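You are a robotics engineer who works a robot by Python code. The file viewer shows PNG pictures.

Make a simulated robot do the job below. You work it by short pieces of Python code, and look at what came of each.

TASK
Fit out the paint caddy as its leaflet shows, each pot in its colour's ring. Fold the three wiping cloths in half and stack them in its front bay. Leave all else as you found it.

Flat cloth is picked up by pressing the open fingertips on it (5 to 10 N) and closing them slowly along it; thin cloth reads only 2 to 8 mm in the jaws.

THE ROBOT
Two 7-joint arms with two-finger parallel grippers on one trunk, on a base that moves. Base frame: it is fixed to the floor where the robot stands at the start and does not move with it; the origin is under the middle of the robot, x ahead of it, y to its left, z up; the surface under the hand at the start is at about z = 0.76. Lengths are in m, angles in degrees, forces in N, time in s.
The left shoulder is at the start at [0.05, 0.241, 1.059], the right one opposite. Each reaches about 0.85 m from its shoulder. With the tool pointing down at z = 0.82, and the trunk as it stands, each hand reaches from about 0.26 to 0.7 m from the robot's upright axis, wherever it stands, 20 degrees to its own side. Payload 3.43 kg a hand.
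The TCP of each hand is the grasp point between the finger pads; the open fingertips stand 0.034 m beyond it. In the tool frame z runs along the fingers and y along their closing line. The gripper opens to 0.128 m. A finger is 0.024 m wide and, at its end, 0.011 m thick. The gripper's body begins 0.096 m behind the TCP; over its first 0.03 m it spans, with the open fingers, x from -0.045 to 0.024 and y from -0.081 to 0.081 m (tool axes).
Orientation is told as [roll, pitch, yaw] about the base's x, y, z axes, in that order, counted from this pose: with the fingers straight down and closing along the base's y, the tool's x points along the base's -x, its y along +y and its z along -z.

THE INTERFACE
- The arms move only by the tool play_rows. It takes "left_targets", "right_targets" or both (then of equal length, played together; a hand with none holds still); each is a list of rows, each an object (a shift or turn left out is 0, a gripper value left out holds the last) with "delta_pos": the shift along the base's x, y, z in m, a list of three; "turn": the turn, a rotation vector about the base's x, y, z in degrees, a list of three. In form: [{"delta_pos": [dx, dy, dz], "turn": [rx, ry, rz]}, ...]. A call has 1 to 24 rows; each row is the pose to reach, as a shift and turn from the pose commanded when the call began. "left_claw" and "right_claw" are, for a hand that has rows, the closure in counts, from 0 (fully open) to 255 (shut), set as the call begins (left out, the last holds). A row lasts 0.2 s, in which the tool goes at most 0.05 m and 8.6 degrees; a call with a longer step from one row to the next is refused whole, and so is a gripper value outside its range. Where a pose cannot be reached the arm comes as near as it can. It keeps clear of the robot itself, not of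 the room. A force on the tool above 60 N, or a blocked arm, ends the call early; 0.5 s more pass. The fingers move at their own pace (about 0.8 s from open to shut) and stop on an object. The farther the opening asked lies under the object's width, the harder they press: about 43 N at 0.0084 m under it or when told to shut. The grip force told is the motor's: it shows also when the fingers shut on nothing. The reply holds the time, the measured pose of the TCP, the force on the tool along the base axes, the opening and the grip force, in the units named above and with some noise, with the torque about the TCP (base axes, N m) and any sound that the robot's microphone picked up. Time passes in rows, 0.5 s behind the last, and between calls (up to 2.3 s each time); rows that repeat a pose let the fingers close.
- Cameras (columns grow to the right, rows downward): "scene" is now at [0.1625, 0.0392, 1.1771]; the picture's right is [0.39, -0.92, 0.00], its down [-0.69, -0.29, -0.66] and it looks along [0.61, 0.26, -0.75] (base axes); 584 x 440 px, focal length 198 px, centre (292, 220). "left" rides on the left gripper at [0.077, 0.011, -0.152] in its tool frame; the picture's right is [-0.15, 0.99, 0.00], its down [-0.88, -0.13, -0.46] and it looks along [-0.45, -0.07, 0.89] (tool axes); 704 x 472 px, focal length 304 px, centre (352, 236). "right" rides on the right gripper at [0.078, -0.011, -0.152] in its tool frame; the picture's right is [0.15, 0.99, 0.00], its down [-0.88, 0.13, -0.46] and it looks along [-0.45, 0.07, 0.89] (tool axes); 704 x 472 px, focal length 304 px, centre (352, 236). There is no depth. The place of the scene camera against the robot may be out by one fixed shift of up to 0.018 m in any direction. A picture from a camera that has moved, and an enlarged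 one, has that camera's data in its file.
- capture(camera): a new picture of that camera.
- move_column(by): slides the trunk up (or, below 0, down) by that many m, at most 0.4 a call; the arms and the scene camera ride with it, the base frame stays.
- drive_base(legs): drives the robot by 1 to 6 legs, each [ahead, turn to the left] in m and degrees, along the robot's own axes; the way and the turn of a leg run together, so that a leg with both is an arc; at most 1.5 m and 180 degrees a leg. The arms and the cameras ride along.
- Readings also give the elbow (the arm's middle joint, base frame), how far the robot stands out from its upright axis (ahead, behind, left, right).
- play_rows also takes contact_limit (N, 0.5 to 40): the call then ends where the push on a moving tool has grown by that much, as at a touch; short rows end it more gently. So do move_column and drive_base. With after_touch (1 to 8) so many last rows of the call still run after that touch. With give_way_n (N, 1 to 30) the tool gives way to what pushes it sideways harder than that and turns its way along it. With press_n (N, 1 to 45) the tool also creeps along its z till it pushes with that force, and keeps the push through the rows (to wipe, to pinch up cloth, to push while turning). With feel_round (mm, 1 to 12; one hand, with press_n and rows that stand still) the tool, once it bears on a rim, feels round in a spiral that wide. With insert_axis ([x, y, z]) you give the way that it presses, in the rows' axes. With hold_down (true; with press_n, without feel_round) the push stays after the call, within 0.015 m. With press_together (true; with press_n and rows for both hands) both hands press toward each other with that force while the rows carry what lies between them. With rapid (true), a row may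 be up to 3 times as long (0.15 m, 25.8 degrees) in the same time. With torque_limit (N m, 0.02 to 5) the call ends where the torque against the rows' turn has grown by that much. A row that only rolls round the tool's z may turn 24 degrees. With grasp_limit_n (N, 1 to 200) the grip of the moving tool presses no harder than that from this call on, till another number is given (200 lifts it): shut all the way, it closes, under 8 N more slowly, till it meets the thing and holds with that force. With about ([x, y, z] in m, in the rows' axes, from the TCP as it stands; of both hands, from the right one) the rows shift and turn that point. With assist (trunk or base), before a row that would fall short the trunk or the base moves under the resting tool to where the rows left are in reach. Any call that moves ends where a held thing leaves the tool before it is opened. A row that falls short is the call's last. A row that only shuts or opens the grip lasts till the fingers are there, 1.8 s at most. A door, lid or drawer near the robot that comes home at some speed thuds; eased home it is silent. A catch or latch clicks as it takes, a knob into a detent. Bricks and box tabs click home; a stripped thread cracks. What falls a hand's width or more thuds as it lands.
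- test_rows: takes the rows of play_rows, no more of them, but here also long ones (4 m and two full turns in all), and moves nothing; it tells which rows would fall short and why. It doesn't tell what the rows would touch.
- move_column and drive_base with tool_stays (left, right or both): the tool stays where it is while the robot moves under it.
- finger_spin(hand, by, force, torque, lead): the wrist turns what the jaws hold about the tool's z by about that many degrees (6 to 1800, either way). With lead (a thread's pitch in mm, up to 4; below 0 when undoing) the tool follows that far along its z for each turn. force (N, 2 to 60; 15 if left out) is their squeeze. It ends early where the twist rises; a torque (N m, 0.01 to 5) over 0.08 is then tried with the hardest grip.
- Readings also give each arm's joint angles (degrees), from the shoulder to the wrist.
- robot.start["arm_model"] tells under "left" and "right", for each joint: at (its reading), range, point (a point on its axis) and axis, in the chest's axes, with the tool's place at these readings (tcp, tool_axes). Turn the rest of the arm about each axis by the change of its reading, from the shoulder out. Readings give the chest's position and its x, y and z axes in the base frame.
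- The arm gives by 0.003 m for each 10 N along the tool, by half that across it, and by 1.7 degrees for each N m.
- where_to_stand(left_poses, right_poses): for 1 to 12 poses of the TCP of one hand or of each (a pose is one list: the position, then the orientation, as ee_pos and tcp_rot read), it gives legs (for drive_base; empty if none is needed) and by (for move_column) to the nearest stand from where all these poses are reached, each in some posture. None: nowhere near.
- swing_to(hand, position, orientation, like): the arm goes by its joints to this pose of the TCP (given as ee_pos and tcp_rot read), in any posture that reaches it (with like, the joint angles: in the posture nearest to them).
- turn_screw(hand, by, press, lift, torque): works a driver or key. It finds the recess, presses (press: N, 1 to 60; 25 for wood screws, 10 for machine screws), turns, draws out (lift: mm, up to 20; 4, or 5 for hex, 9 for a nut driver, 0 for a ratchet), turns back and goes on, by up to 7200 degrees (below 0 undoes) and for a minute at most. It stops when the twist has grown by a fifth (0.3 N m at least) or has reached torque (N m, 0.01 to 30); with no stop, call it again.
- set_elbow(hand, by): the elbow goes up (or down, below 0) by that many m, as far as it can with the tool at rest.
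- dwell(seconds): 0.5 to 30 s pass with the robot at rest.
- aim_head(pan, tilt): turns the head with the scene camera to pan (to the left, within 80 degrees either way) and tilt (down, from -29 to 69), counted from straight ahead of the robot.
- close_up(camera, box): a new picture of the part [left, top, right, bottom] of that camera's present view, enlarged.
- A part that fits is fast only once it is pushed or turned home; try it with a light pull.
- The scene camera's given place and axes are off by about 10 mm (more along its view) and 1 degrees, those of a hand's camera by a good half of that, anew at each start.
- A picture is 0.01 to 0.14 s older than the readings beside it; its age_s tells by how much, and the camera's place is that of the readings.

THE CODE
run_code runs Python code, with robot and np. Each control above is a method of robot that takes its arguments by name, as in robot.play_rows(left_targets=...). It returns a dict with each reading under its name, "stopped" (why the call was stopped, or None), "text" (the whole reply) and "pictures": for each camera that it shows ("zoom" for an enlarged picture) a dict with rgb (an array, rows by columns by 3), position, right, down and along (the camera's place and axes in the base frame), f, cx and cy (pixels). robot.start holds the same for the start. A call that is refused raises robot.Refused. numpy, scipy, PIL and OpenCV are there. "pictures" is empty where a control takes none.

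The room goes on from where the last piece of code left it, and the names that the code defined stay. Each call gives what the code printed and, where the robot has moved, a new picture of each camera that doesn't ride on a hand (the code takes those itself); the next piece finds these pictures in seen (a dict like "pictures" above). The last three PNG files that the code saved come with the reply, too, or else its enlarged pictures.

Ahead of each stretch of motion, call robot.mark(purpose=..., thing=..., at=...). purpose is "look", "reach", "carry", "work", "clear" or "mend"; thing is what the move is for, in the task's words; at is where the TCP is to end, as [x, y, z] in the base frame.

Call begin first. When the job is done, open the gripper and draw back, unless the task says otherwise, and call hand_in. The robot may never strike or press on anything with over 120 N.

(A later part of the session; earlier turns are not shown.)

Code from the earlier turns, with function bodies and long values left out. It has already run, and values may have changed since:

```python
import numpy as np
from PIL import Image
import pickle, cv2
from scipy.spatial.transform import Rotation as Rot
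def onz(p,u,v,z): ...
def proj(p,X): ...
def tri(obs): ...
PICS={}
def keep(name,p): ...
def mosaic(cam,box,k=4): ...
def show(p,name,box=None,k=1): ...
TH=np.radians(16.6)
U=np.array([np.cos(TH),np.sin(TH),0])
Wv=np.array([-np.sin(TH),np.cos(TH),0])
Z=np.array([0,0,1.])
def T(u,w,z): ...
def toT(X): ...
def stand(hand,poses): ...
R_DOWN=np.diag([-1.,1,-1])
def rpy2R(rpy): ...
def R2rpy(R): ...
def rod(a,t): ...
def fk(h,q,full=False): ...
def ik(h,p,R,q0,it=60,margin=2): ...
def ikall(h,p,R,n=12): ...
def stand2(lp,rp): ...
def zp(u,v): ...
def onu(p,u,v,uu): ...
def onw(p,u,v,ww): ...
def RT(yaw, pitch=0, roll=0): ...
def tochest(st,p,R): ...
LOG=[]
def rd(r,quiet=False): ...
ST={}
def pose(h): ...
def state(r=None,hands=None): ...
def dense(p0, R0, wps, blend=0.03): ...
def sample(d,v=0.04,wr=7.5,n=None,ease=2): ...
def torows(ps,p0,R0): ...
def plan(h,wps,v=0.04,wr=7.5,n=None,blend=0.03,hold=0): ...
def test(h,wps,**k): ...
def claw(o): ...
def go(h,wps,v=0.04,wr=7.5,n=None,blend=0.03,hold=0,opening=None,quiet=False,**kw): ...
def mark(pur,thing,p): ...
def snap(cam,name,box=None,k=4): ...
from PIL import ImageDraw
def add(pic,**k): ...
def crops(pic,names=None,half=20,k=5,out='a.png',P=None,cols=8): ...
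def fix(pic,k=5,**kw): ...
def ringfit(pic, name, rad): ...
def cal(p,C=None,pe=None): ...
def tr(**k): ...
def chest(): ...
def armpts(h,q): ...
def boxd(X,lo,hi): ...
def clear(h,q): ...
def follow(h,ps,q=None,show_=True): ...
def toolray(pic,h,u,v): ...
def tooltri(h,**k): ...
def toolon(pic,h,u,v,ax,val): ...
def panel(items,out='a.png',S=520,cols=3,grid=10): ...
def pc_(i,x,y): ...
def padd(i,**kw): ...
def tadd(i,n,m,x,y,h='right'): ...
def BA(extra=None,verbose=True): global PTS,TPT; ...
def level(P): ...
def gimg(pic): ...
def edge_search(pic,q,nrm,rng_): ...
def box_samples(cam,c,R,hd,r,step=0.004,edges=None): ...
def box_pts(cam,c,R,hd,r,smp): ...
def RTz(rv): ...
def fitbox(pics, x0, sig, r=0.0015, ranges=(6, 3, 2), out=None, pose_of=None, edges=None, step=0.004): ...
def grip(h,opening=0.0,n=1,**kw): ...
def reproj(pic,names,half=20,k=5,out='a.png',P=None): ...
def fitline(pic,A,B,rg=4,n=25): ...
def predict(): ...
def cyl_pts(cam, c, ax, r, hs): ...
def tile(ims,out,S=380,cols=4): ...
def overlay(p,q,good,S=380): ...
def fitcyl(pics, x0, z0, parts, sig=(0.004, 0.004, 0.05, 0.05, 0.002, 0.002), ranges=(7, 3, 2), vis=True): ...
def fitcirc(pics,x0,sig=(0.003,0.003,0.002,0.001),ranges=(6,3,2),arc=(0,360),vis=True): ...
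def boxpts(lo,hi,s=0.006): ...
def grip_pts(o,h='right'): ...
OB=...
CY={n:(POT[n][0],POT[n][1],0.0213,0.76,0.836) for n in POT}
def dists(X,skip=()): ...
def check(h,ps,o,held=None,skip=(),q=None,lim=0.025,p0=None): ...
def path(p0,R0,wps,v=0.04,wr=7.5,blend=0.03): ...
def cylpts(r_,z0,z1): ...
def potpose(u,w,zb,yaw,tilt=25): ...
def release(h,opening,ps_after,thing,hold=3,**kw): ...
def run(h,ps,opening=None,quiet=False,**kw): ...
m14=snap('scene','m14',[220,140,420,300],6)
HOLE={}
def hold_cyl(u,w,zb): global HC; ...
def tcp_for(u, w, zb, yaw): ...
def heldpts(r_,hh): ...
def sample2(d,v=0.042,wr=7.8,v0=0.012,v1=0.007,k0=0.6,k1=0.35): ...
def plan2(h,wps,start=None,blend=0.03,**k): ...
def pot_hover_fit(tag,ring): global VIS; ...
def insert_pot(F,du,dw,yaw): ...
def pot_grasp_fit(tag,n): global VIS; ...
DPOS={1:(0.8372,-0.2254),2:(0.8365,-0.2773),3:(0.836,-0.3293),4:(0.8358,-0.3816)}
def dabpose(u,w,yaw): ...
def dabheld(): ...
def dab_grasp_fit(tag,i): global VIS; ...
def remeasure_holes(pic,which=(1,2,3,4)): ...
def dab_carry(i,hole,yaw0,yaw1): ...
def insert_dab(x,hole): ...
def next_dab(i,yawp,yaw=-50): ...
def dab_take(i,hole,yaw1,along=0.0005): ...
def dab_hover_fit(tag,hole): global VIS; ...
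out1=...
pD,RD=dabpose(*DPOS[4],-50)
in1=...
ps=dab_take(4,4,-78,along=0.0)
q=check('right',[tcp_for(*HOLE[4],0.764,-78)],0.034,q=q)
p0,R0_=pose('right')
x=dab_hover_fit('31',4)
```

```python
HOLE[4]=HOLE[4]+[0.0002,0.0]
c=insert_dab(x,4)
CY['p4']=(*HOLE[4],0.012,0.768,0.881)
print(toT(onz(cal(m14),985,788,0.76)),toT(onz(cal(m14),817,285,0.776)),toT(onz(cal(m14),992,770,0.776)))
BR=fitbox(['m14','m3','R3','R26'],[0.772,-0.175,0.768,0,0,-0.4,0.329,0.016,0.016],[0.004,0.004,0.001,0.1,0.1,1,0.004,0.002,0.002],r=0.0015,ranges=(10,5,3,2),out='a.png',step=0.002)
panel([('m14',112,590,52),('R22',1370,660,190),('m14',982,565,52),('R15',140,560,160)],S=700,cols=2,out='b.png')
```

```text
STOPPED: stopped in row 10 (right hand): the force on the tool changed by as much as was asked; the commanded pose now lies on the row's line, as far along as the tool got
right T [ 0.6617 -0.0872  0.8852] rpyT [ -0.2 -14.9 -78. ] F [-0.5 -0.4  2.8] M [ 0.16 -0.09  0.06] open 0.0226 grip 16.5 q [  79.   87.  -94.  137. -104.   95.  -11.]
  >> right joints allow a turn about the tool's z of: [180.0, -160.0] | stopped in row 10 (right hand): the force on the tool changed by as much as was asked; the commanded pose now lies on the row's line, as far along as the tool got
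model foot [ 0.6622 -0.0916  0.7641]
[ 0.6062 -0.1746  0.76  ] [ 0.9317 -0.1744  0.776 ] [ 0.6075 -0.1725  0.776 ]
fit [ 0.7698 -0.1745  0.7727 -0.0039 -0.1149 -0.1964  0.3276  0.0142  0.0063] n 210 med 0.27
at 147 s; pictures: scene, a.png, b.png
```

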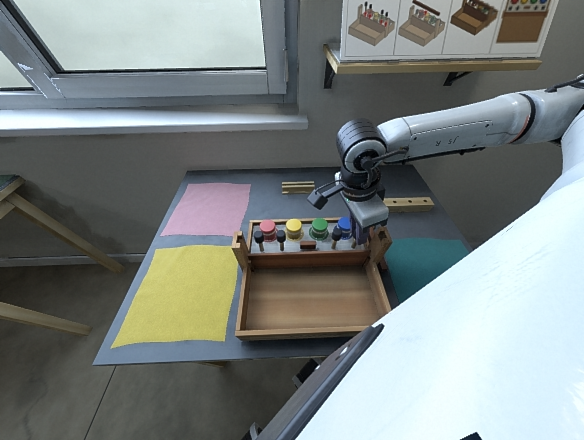

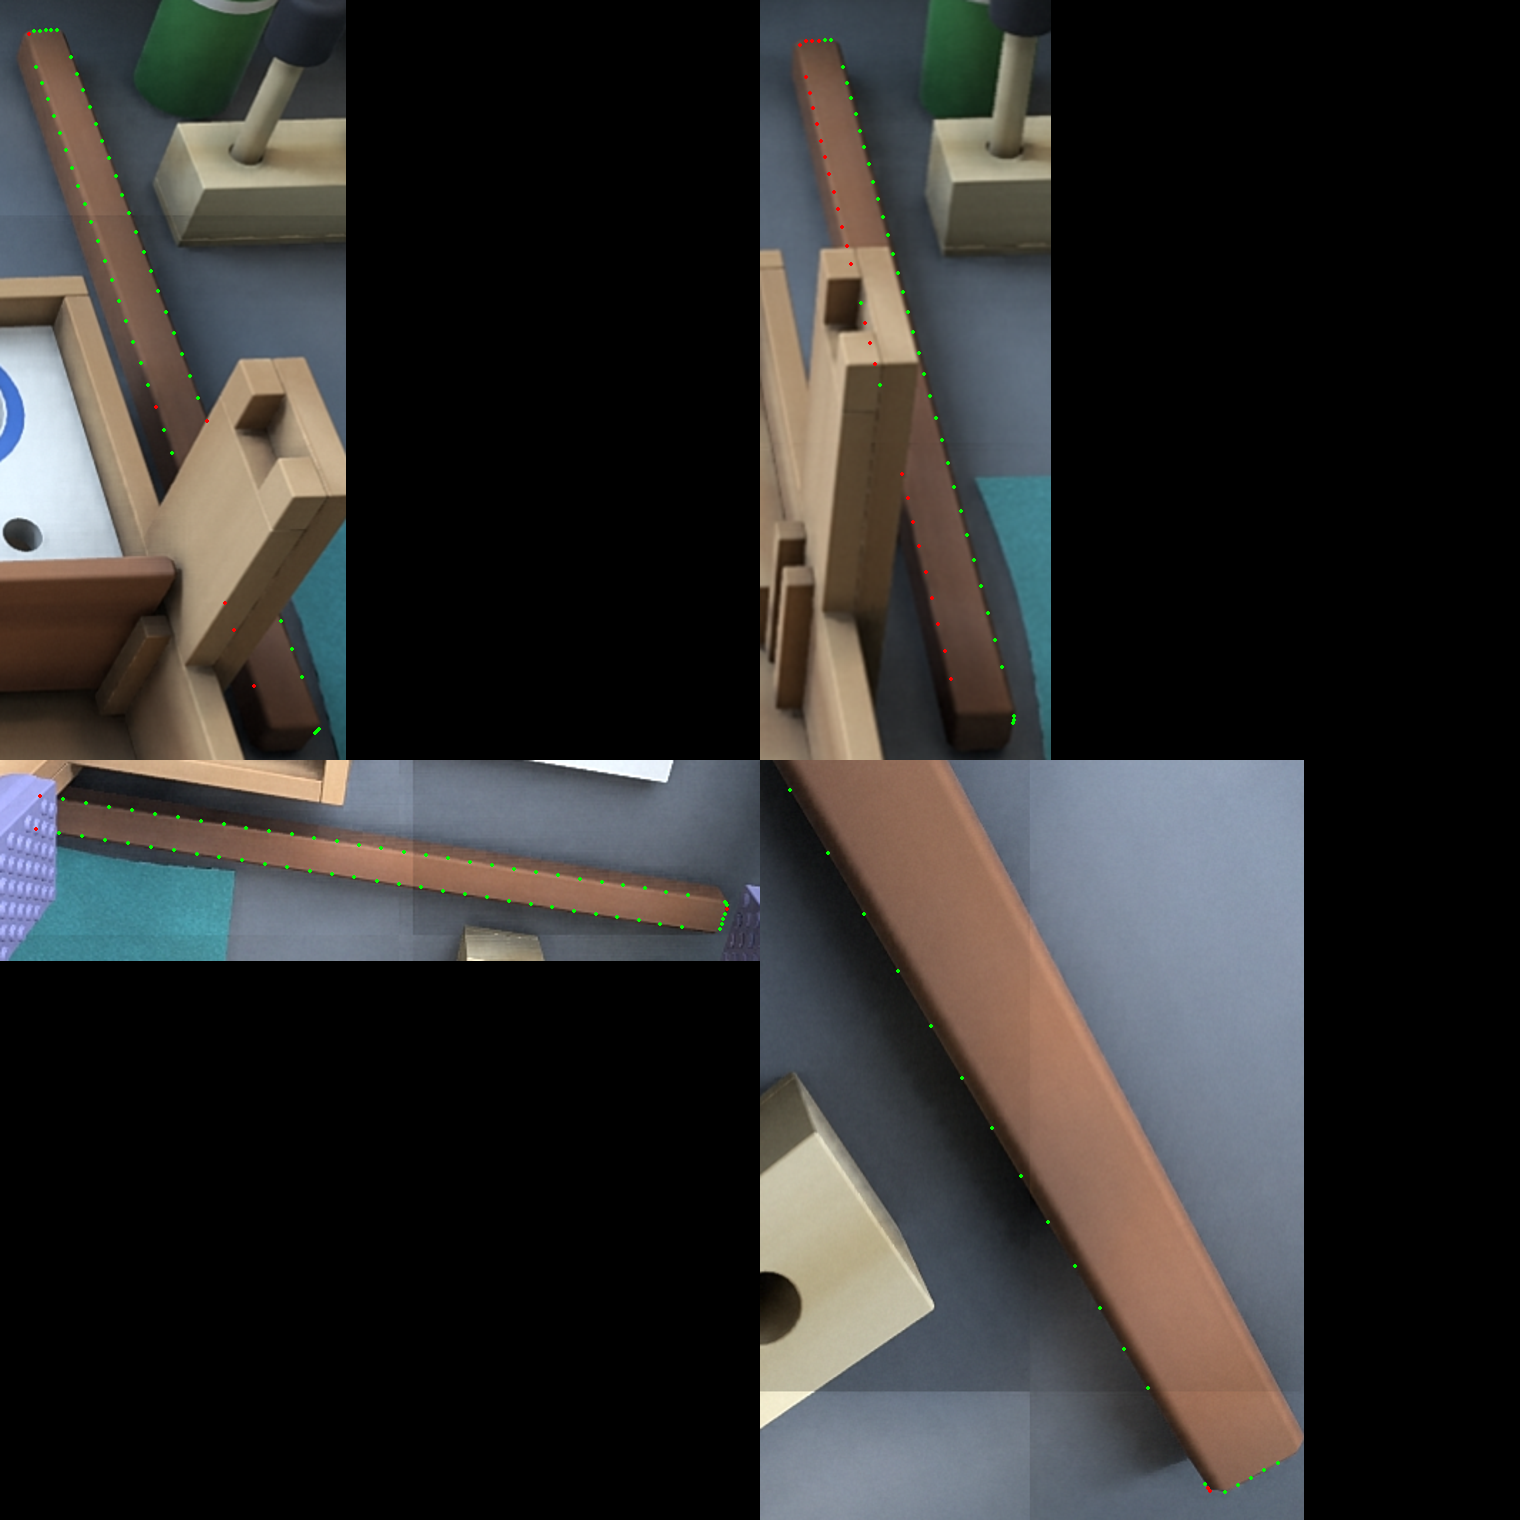

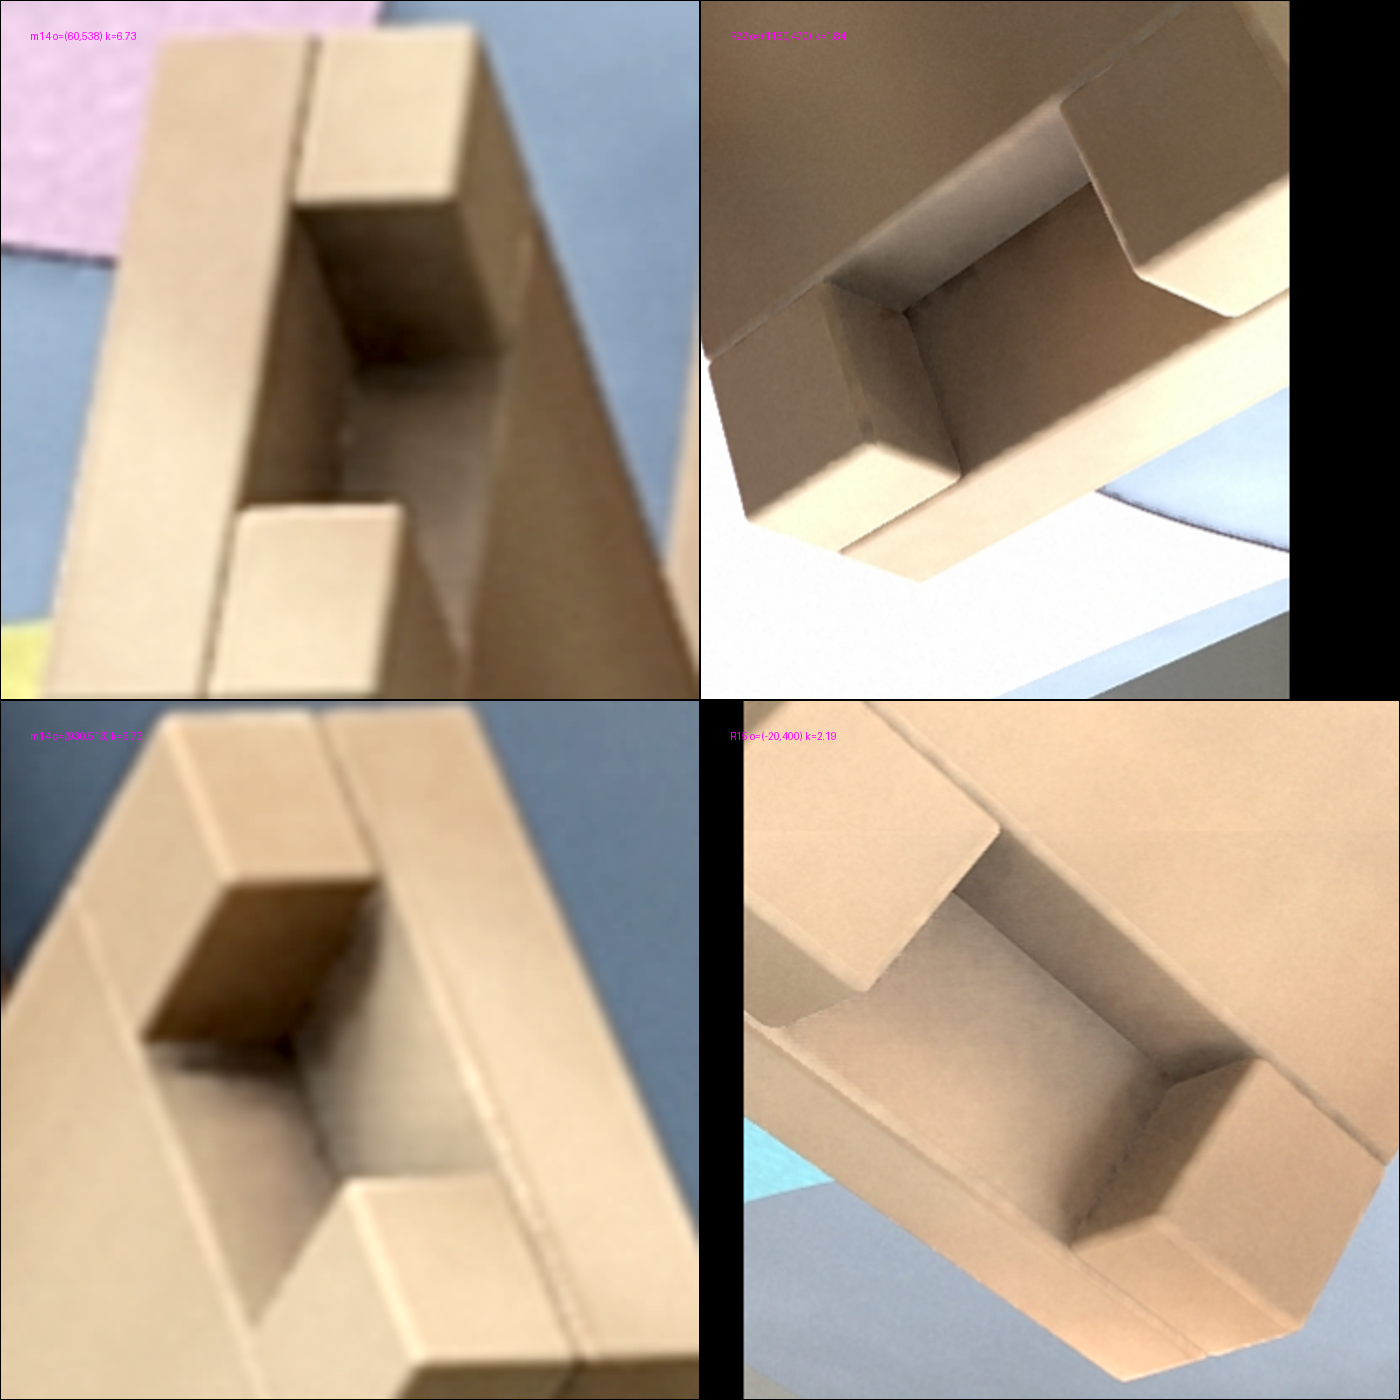

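```python
for i,pts in [(0,dict(nlBI=(456,197),nlBO=(295,205),nlFI=(404,504),nlFO=(238,508))),(2,dict(nrBI=(226,885),nrBO=(381,879),nrFI=(348,1180),nrFO=(502,1172)))]:
    for n,xy in pts.items(): print(n,toT(onz(cal(m14),*pc_(i,*xy),0.9103)))
print('tri',tr(m14=pc_(0,456,197),R22=pc_(1,876,441)),tr(m14=pc_(0,404,504),R22=pc_(1,1139,274)),tr(m14=pc_(2,226,885),R15=pc_(3,1162,1219)),tr(m14=pc_(2,348,1180),R15=pc_(3,864,992)))
print('notch floor',tr(m14=pc_(2,142,1041),R15=pc_(3,1257,1055)),tr(m14=pc_(0,512,352),R22=pc_(1,826,281)))
BR=fitbox(['m14','m3','R26','R23','R9','R17'],[0.7695,-0.1738,0.768,0,0,-0.3,0.328,0.016,0.016],[0.002,0.002,0.0002,0.05,0.05,0.5,0.003,0.001,0.0003],r=0.002,ranges=(4,3,2),step=0.002)
```

```text
nlBI [0.6406 0.1889 0.9103]
nlBO [0.6405 0.1978 0.9103]
nlFI [0.6206 0.1893 0.9103]
nlFO [0.6207 0.1982 0.9103]
nrBI [ 0.6384 -0.1236  0.9103]
nrBO [ 0.6384 -0.1323  0.9103]
nrFI [ 0.6185 -0.1238  0.9103]
nrFO [ 0.6186 -0.1322  0.9103]
tri (array([0.6392, 0.1886, 0.9115]), [[-0.1, 1.3], [-2.3, 3.1]]) (array([0.6194, 0.1889, 0.9113]), [[0.1, 1.2], [-2.1, 3.6]]) (array([ 0.6384, -0.1237,  0.9099]), [[-0.0, 0.4], [0.4, 1.1]]) (array([ 0.6181, -0.1235,  0.9104]), [[-0.2, 0.8], [0.4, 2.4]])
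notch floor (array([ 0.6383, -0.124 ,  0.8948]), [[-0.2, 1.0], [0.5, 2.5]]) (array([0.639 , 0.1884, 0.8966]), [[-0.0, 1.3], [-2.0, 3.2]])
fit [ 0.7693 -0.1732  0.768   0.0381 -0.0565 -0.2424  0.3279  0.0163  0.0174] n 231 med 0.29
at 147 s; pictures: none, as the robot has not moved
```

```python
p_,R_=pose('right')
out1=plan2('right',[(p_+Z*0.056+U*0.004,R_)],v1=0.02,v0=0.015)
pH,RH=T(0.7693,-0.1732,0.7965),RT(-0.24,0)
in1=plan2('right',[(T(0.735,-0.14,0.945),RT(-45,7),0.04),(T(0.7693,-0.1745,0.885),RH,0.03),(pH,RH)],start=out1[-1],v0=0.02)
del OB['bar']
q=check('right',out1,0.034);q=check('right',in1,0.034,q=q)
p0,R0_=pose('right');print(robot.test_rows(right_targets=torows(out1+in1,p0,R0_))['text'])
```

```text
3 rows; end q [ 86.  88. -87. 138. -94. 104. -13.] j7 -13.0 -12.0 near: {'finger-rpost': (0.011, 0), 'finger-div': (0.025, 0), 'finger-blue': (0.021, 0), 'finger-p4': (0.004, 0)}
15 rows; end q [  77.   99. -106.  108.  -97.   62. -129.] j7 -131.0 -22.0 near: {'finger-rpost': (0.004, 0), 'finger-rear': (0.005, 14), 'finger-rwall': (0.005, 14), 'finger-plate': (0.019, 14)}
every row is in reach
at 147 s; pictures: scene
```

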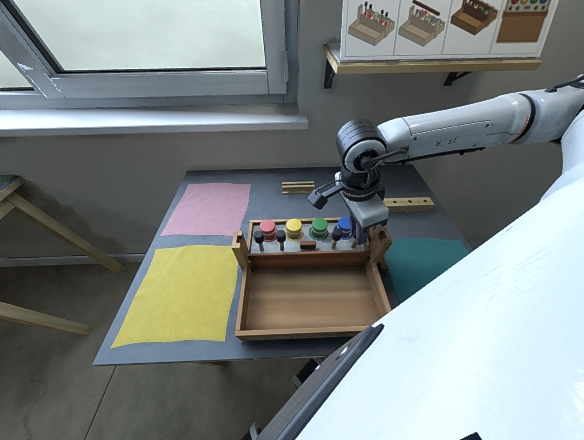

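```python
out1=plan2('right',[(p_+Z*0.045,R_,0.012),(p_+Z*0.068+U*0.02,RT(-74,14))],v1=0.02,v0=0.015)
in1=plan2('right',[(T(0.742,-0.145,0.945),RT(-42,7),0.04),(T(0.7693,-0.1745,0.885),RH,0.03),(pH,RH)],start=out1[-1],v0=0.02)
q=check('right',out1,0.034);q=check('right',in1,0.034,q=q)
r=release('right',0.033,out1,'dabber')
mark('reach','handle bar',pH)
r=run('right',in1)
R32=snap('right','R32',[100,0,600,400],3);m32=snap('scene','m32',[220,150,460,290],6)
show(R32,'a.png',k=0.6);show(m32,'b.png',k=0.8)
x=fitbox(['R32'],BR,[0.0002,0.002,0.0001,0.01,0.01,0.5,0.0001,0.002,0.0001],r=0.002,ranges=(8,4,2),step=0.002)
```

```text
3 rows; end q [ 88.  89. -85. 136. -93. 105. -20.] j7 -20.0 -12.0 near: {'finger-rpost': (0.011, 1), 'finger-p4': (0.005, 0)}
15 rows; end q [  78.   99. -106.  108.  -97.   62. -129.] j7 -131.0 -29.0 near: {'finger-rpost': (0.021, 0), 'finger-rear': (0.005, 14), 'finger-rwall': (0.005, 14), 'finger-plate': (0.019, 14)}
right T [ 0.7694 -0.1736  0.7958] rpyT [-0.3 -0.  -0.2] F [ 2.8 -0.9  1. ] M [ 0.34  0.78 -0.21] open 0.0327 grip 0.0 q [  73.   99. -103.  108.  -97.   62. -129.]
  >> right joints allow a turn about the tool's z of: [300.0, -40.0]
fit [ 0.7693 -0.1721  0.768   0.0381 -0.0567 -0.1845  0.3279  0.0158  0.0174] n 38 med 0.46
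at 152 s; pictures: scene, a.png, b.png
```

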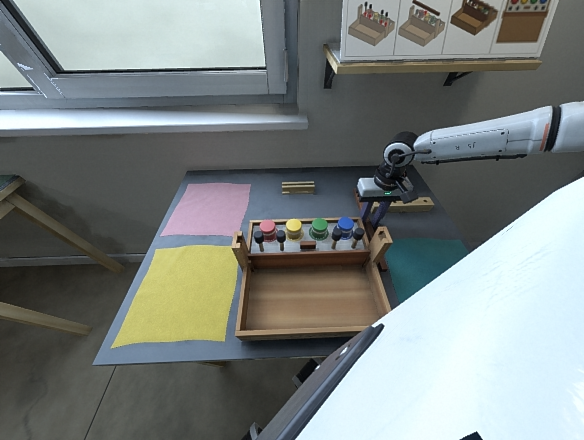

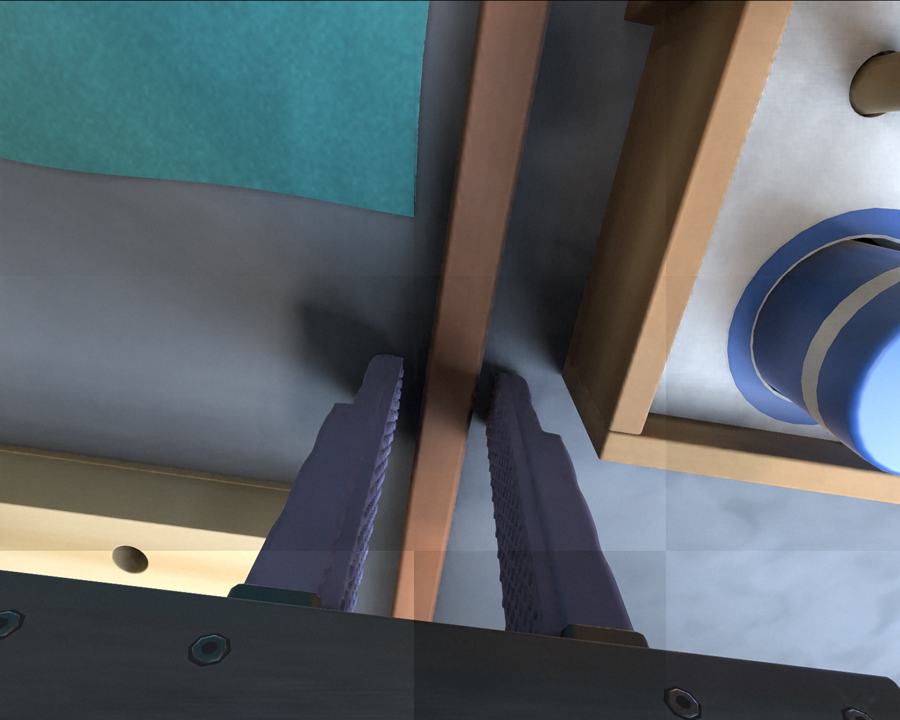

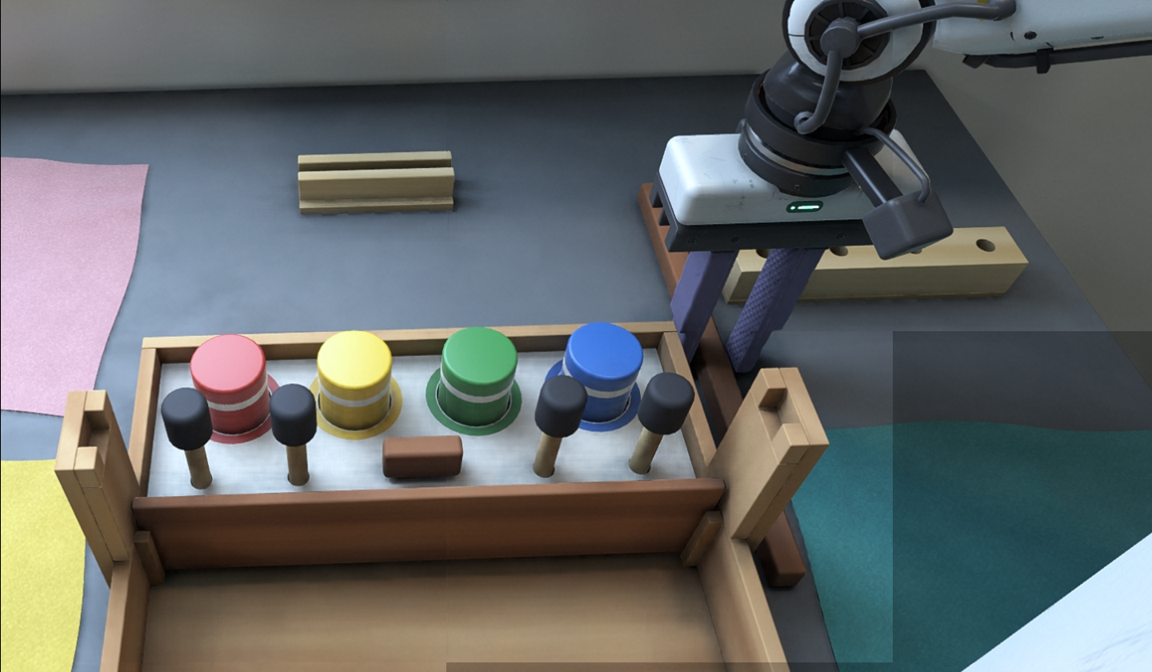

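```python
r=grip('right',0.0,grasp_limit_n=200)
pg,Rg=pose('right')
c0=Rg.T@(T(*BR[:3])-pg);c0[1]=0
HELD=(c0,Rg.T@RTz([0,0,Rot.from_matrix(rod(Z,-TH)@Rg@R_DOWN.T).as_euler('xyz',degrees=True)[2]]))
def bar_tcp(u,w,zc,yaw):
    R=RTz([0,0,yaw])@HELD[1].T;return T(u,w,zc)-R@HELD[0],R
bp=HELD[0]+boxpts([-0.164,-0.0085,-0.0085],[0.164,0.0085,0.0085],0.006)@HELD[1].T
c=toT(pg+Rg@c0)
wps=[(*bar_tcp(c[0],c[1]-0.003,0.90,-0.3),0.01),(*bar_tcp(c[0]-0.004,c[1]-0.001,0.942,-3),0.015),(*bar_tcp(0.70,-0.06,0.946,-48),0.04),(*bar_tcp(0.6295,0.0329,0.942,-90.42),0.012),bar_tcp(0.6295,0.0329,0.9235,-90.42)]
ps=plan2('right',wps)
q=check('right',ps,0.018,held=bp)
p0,R0_=pose('right');print(robot.test_rows(right_targets=torows(ps,p0,R0_))['text'])
```

```text
right T [ 0.7694 -0.1736  0.7958] rpyT [-0.3 -0.  -0.2] F [ 2.1 -1.4  1. ] M [ 0.37  0.65 -0.26] open 0.0167 grip 42.6 q [  73.   99. -103.  108.  -97.   62. -129.]
  >> right joints allow a turn about the tool's z of: [300.0, -40.0]
20 rows; end q [ 84.  73. -80. 137. -88.  94.  14.] j7 -132.0 14.0 near: {'finger-rear': (0.014, 0), 'finger-rwall': (0.014, 0), 'held-rpost': (0.005, 19), 'held-stand': (0.021, 0), 'held-lpost': (0.005, 19)}
every row is in reach
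at 153 s; pictures: scene
```

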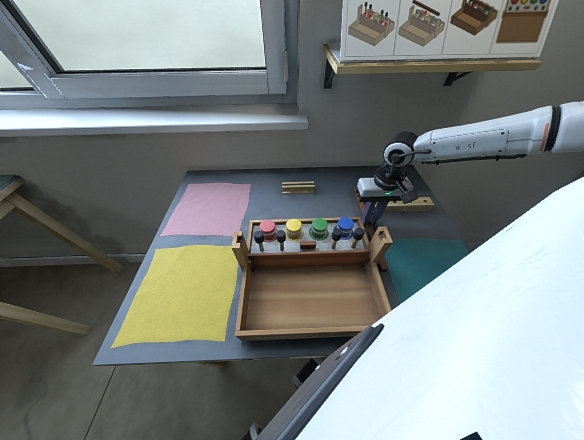

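```python
wps[-1]=bar_tcp(0.6295,0.0329,0.927,-90.42)
ps=plan2('right',wps,wr=7)
mark('carry','handle bar',bar_tcp(0.6295,0.0329,0.9035,-90.42)[0])
r=run('right',ps)
R33=snap('right','R33',[100,0,600,400],3);m33=snap('scene','m33',[220,190,420,290],6)
pr=predict()
x=fitbox(['m33','R33'],np.r_[pr,0.328,0.017,0.017],[0.002,0.002,0.001,0.5,1,0.5,0.001,0.0005,0.0005],r=0.002,ranges=(6,3,2),step=0.002,out='c.png')
show(m33,'b.png');show(R33,'a.png',k=0.6)
```

```text
right T [0.6295 0.0334 0.9552] rpyT [ -0.3  -0.2 -90.3] F [ 1.8 -0.3 -0.1] M [ 0.25  0.41 -0.1 ] open 0.0167 grip 42.9 q [ 87.  73. -82. 136. -87.  94.  14.]
  >> right joints allow a turn about the tool's z of: [150.0, -180.0]
predicted [0.6293 0.0333 0.9274] [  0.   -0.2 -90.3]
fit [  0.6299   0.0336   0.9269  -0.6575  -0.3753 -90.4371   0.3287   0.0169   0.0173] n 120 med 0.24
at 158 s; pictures: scene, c.png, b.png, a.png
```

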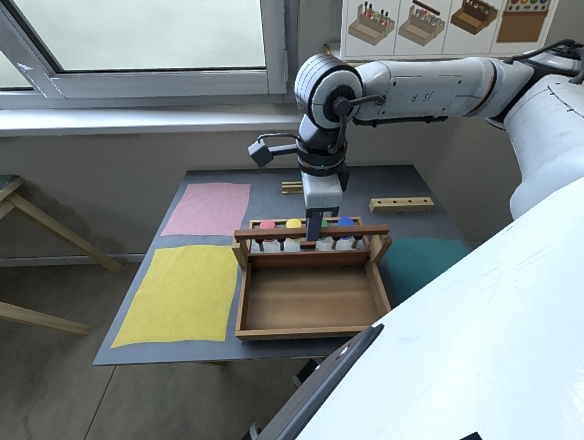

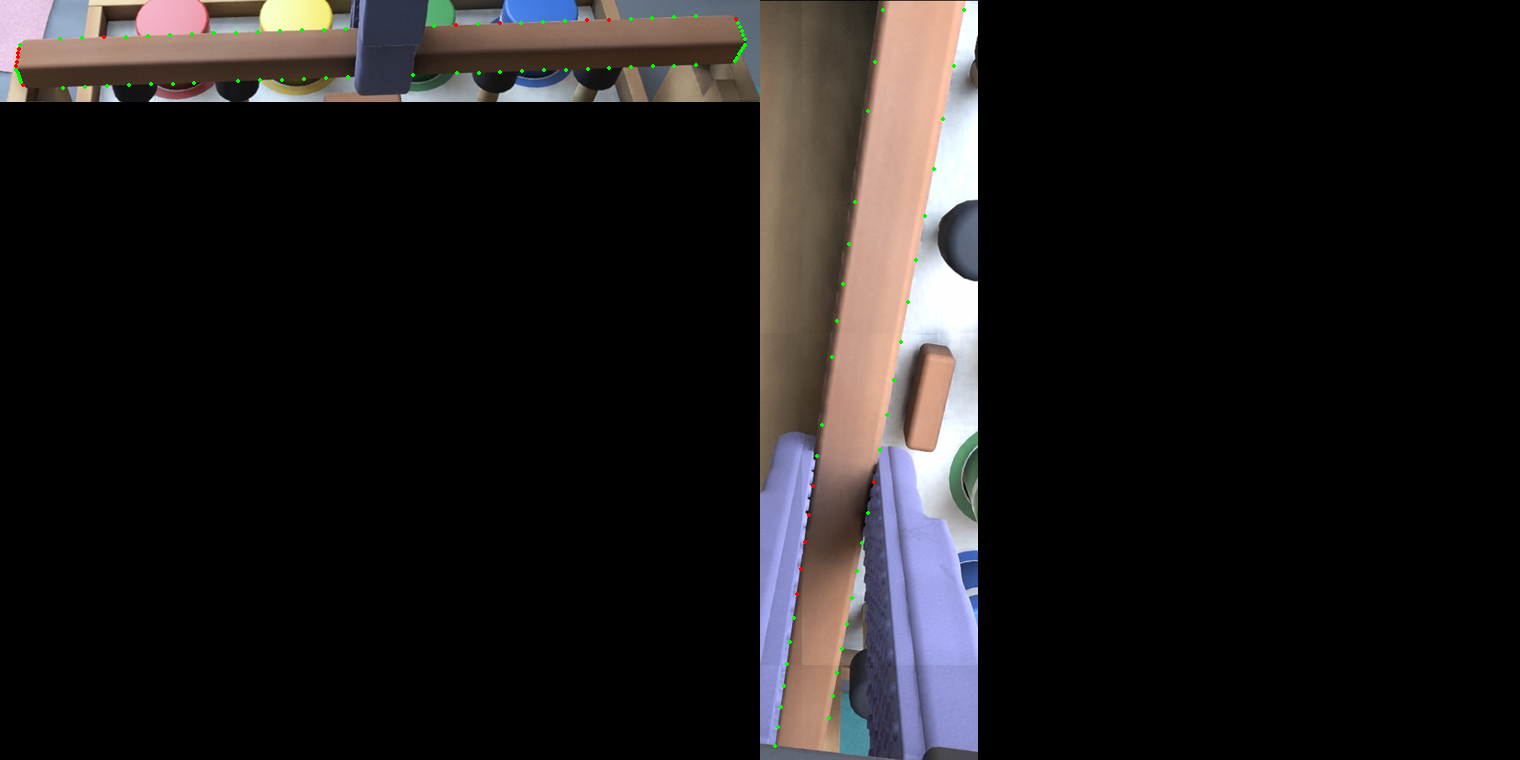

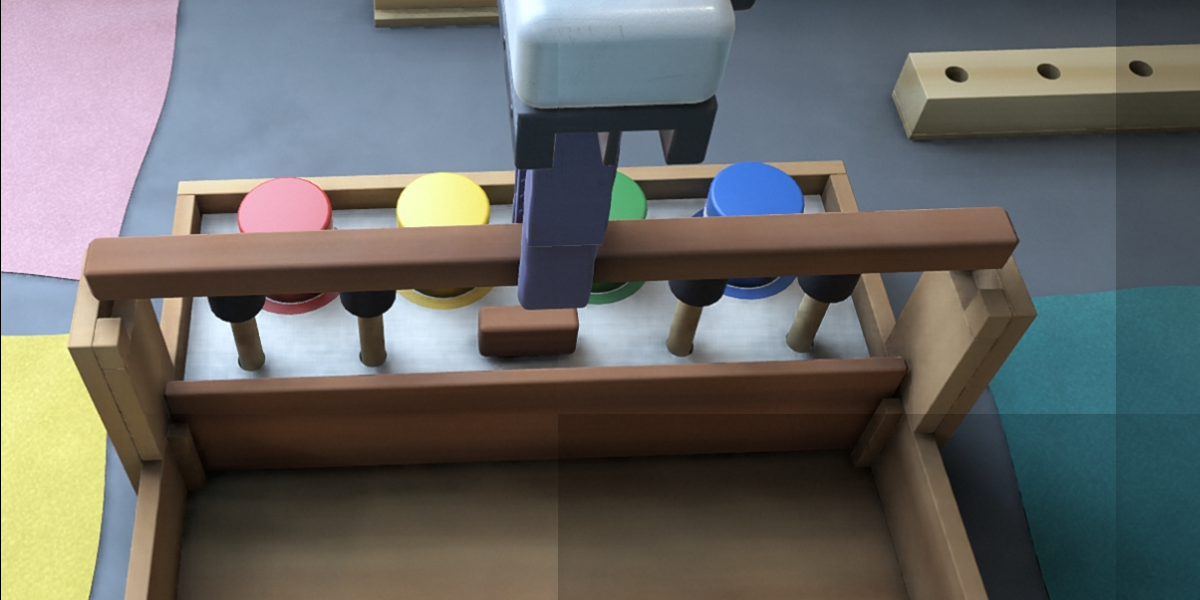

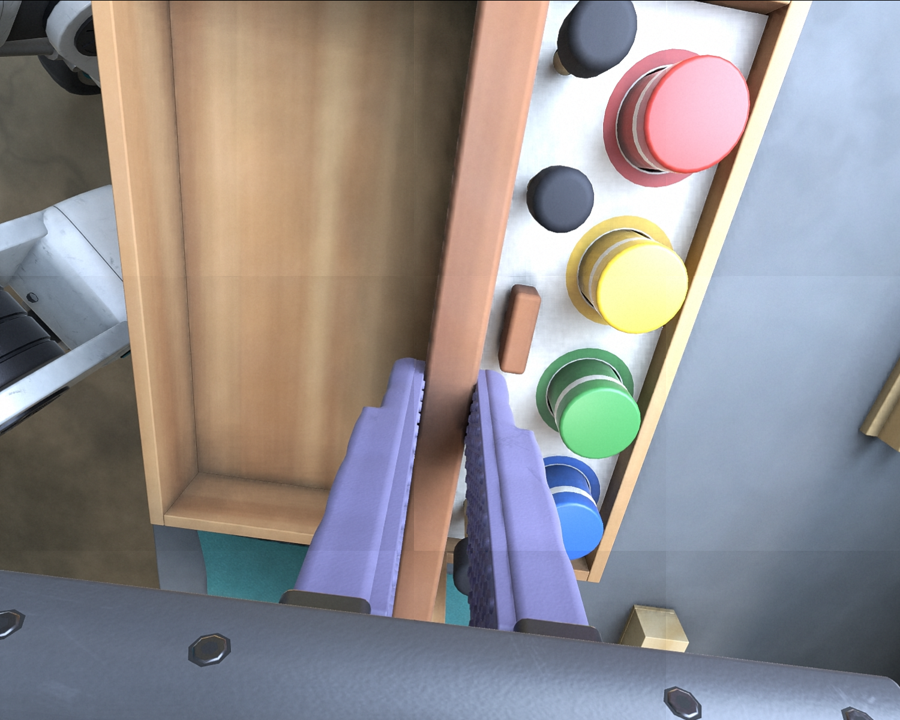

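```python
p_,R_=pose('right')
p1=p_+T(-0.0003,-0.0008,-0.003)
ps=[(p1,R_)]+plan2('right',[(p1-Z*0.026,R_)],start=(p1,R_),v=0.005,v0=0.003,v1=0.003)
r=run('right',ps,contact_limit=9)
pr=predict()
m34=snap('scene','m34',[220,190,420,290],6);show(m34,'b.png')
```

```text
STOPPED: stopped in row 7 (right hand): the force on the tool changed by as much as was asked; the commanded pose now lies on the row's line, as far along as the tool got
right T [0.6297 0.033  0.9308] rpyT [ -0.1   0.  -90.3] F [-1.6  1.2  1.9] M [-0.3  -0.28  0.09] open 0.0167 grip 43.0 q [ 83.  74. -84. 137. -92.  91.  13.]
  >> right joints allow a turn about the tool's z of: [150.0, -180.0] | stopped in row 7 (right hand): the force on the tool changed by as much as was asked; the commanded pose now lies on the row's line, as far along as the tool got
predicted [0.6296 0.033  0.903 ] [  0.2   0.  -90.3]
at 160 s; pictures: scene, b.png
```

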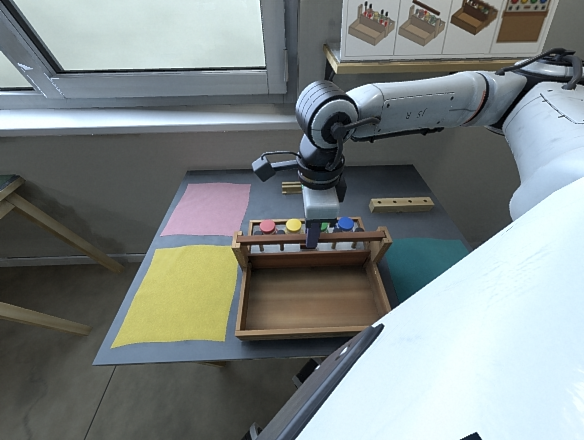

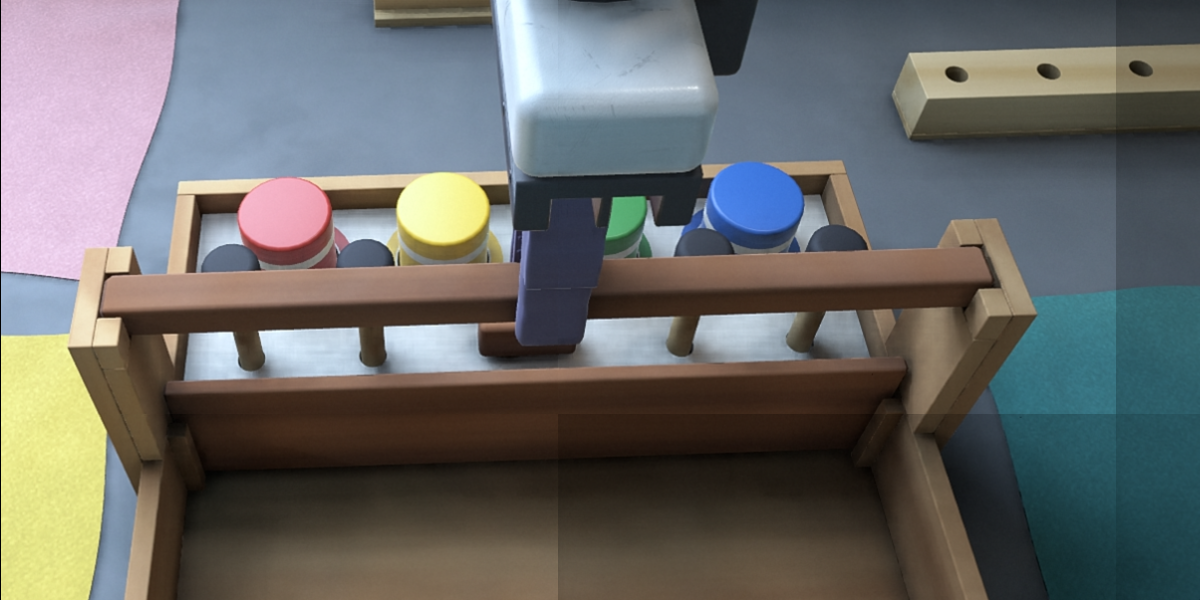

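```python
mark('work','handle bar',T(0.6297,0.033,0.9305))
r=rd(robot.play_rows(right_targets=[{'delta_pos':[0,0,-0.002]},{'delta_pos':[0,0,-0.004]},{'delta_pos':[0,0,-0.006]},{'delta_pos':[0,0,-0.007]},{'delta_pos':[0,0,-0.007]},{'delta_pos':[0,0,-0.007]}]))
print([l for t in LOG if t for l in t.split('\n') if 'sound' in l or 'click' in l or 'thud' in l or 'heard' in l])
```

```text
right T [0.6295 0.0328 0.9307] rpyT [  0.1   0.  -90.3] F [-2.3 -1.2 18.8] M [-0.58 -0.12 -0.05] open 0.0167 grip 42.9 q [ 83.  74. -84. 137. -92.  91.  13.]
  >> right joints allow a turn about the tool's z of: [150.0, -180.0]
[]
at 161 s; pictures: scene
```

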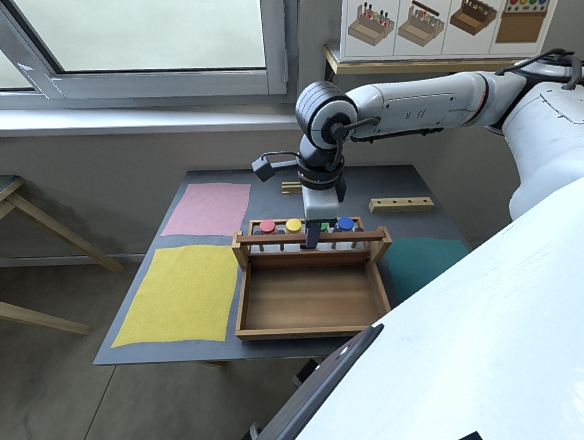

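```python
r=rd(robot.play_rows(right_targets=[{'delta_pos':[0,0,0.005]},{'delta_pos':[0,0,0.008]},{'delta_pos':[0,0,0.009]},{'delta_pos':[0,0,0.009]},{'delta_pos':[0,0,0.009]}]))
print(r['text'])
```

```text
right T [0.6297 0.0328 0.9326] rpyT [ -0.2   0.  -90.7] F [-0.4  0.  -1.2] M [-0.23 -0.04 -0.04] open 0.0167 grip 42.8 q [ 83.  74. -84. 137. -91.  91.  14.]
  >> right joints allow a turn about the tool's z of: [150.0, -180.0]
time_s: 162.1
left_ee_pos: [0.0738, 0.5943, 1.0442]
left_tcp_rot: [0.0, -0.1, 56.5]
left_contact_force: [0.0, -0.7, -1.0]
left_mean force: [-0.11, -0.78, -0.96]
left_moment: [0.2, -0.04, -0.06]
left_opening: 0.1281
left_finger_force: 0.1
left_joint angles: [-9.5, 109.1, 20.9, 120.8, 111.6, -89.3, 35.8]
left_elbow: [-0.2, 0.47, 1.276]
right_ee_pos: [0.5941, 0.2113, 0.9326]
right_tcp_rot: [-0.2, 0.0, -74.1]
right_contact_force: [-0.4, -0.1, -1.2]
right_mean force: [-1.03, -0.21, -0.87]
right_moment: [-0.21, -0.1, -0.04]
right_opening: 0.0167
right_finger_force: 42.8
right_joint angles: [83.4, 73.5, -83.9, 136.9, -91.2, 91.2, 13.7]
right_elbow: [0.726, -0.059, 1.163]
right joints allow a turn about the tool's z of: [150.0, -180.0]
trunk travel left (down, up): [-0.344, 0.057]
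robot x, y, heading: [0.1964, 0.1024, 56.6]
stands out: [0.39, 0.28, 0.6, 0.59]
chest position: [0.1952, 0.1048, 1.1727]
chest axes: [[0.5523, 0.8336, -0.0001], [-0.8336, 0.5523, 0.0001], [0.0001, 0.0, 1.0]]
head pan, tilt: [-42.0, 50.1]
at 162 s; pictures: scene
```

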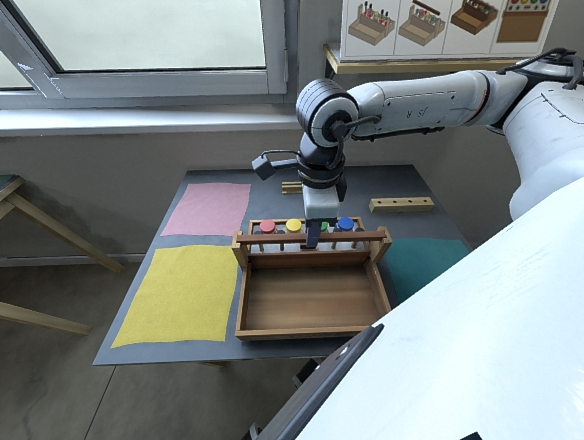

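```python
r=rd(robot.play_rows(right_targets=[{'delta_pos':[0,0,-d]} for d in (0.002,0.005,0.008,0.011,0.014,0.014,0.014)]))
print(ST['right_mean force'])
```

```text
right T [0.6295 0.0329 0.9306] rpyT [  0.2  -0.  -90.7] F [-2.4 -1.8 31.7] M [-0.41 -0.19  0.14] open 0.0167 grip 43.3 q [ 83.  74. -84. 137. -92.  91.  14.]
  >> right joints allow a turn about the tool's z of: [150.0, -180.0]
[-1.77, -2.38, 31.73]
at 164 s; pictures: scene
```

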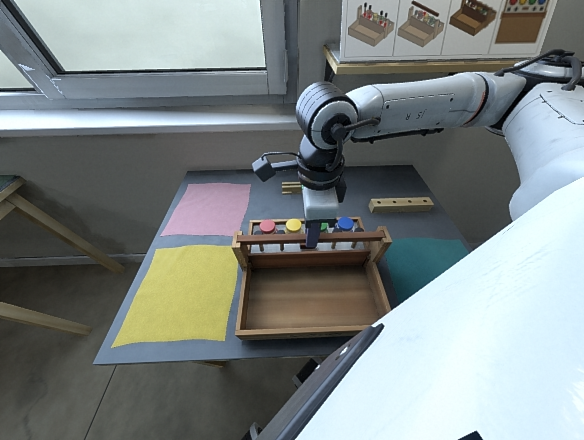

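```python
mark('clear','handle bar',T(0.6295,0.033,0.99))
r=rd(robot.play_rows(right_targets=[{'delta_pos':[0,0,0.006]},{'delta_pos':[0,0,0.0115]}]),quiet=True)
p_,R_=pose('right')
r=release('right',0.05,plan2('right',[(p_+Z*0.06,R_)],v0=0.015,v1=0.015),'handle bar',hold=4);state(r)
OB['handle']=([0.619,-0.132,0.895],[0.640,0.198,0.9125])
m35=snap('scene','m35',[85,165,405,375],5)
def topdown(pic,u0,u1,w0,w1,z=0.7615,res=0.0005):
    uu=np.arange(u1,u0,-res);ww=np.arange(w1,w0,-res);Ug,Wg=np.meshgrid(uu,ww,indexing='ij')
    X=Ug[...,None]*U+Wg[...,None]*Wv+z*Z;q=proj(cal(PICS[pic]),X.reshape(-1,3)).reshape(*Ug.shape,2).astype(np.float32)
    return cv2.remap(np.ascontiguousarray(PICS[pic]['rgb']),q[...,0],q[...,1],cv2.INTER_LINEAR),(u1,w1,res)
def gridimg(im,geo,step=0.05):
    u1,w1,res=geo;I=Image.fromarray(im);d=ImageDraw.Draw(I)
    for u in np.arange(np.floor(u1/step)*step,u1-im.shape[0]*res,-step):
        y=(u1-u)/res;d.line([0,y,12,y],fill=(255,0,0));d.text((14,y-5),f'{u:.2f}',fill=(255,0,0))
    for w in np.arange(np.floor(w1/step)*step,w1-im.shape[1]*res,-step):
        x=(w1-w)/res;d.line([x,0,x,12],fill=(255,0,0));d.text((x-10,14),f'{w:.2f}',fill=(255,0,0))
    return I
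a,ga=topdown('m35',0.40,1.04,0.18,0.54,res=0.0007);b,gb=topdown('m3',0.40,0.76,-0.49,-0.13,res=0.0007)
W_=Image.new('RGB',(1040,915));W_.paste(gridimg(a,ga),(0,0));W_.paste(gridimg(b,gb),(520,400));W_.save('a.png')
show(m35,'b.png')
```

```text
right T [0.6291 0.0323 0.9901] rpyT [ -0.1   0.1 -90.7] F [-1.5  0.9 -0.1] M [-0.41 -0.18  0.01] open 0.0498 grip 0.0 q [ 90.  73. -77. 136. -81.  99.  14.]
  >> right joints allow a turn about the tool's z of: [150.0, -180.0]
at 167 s; pictures: scene, a.png, b.png
```

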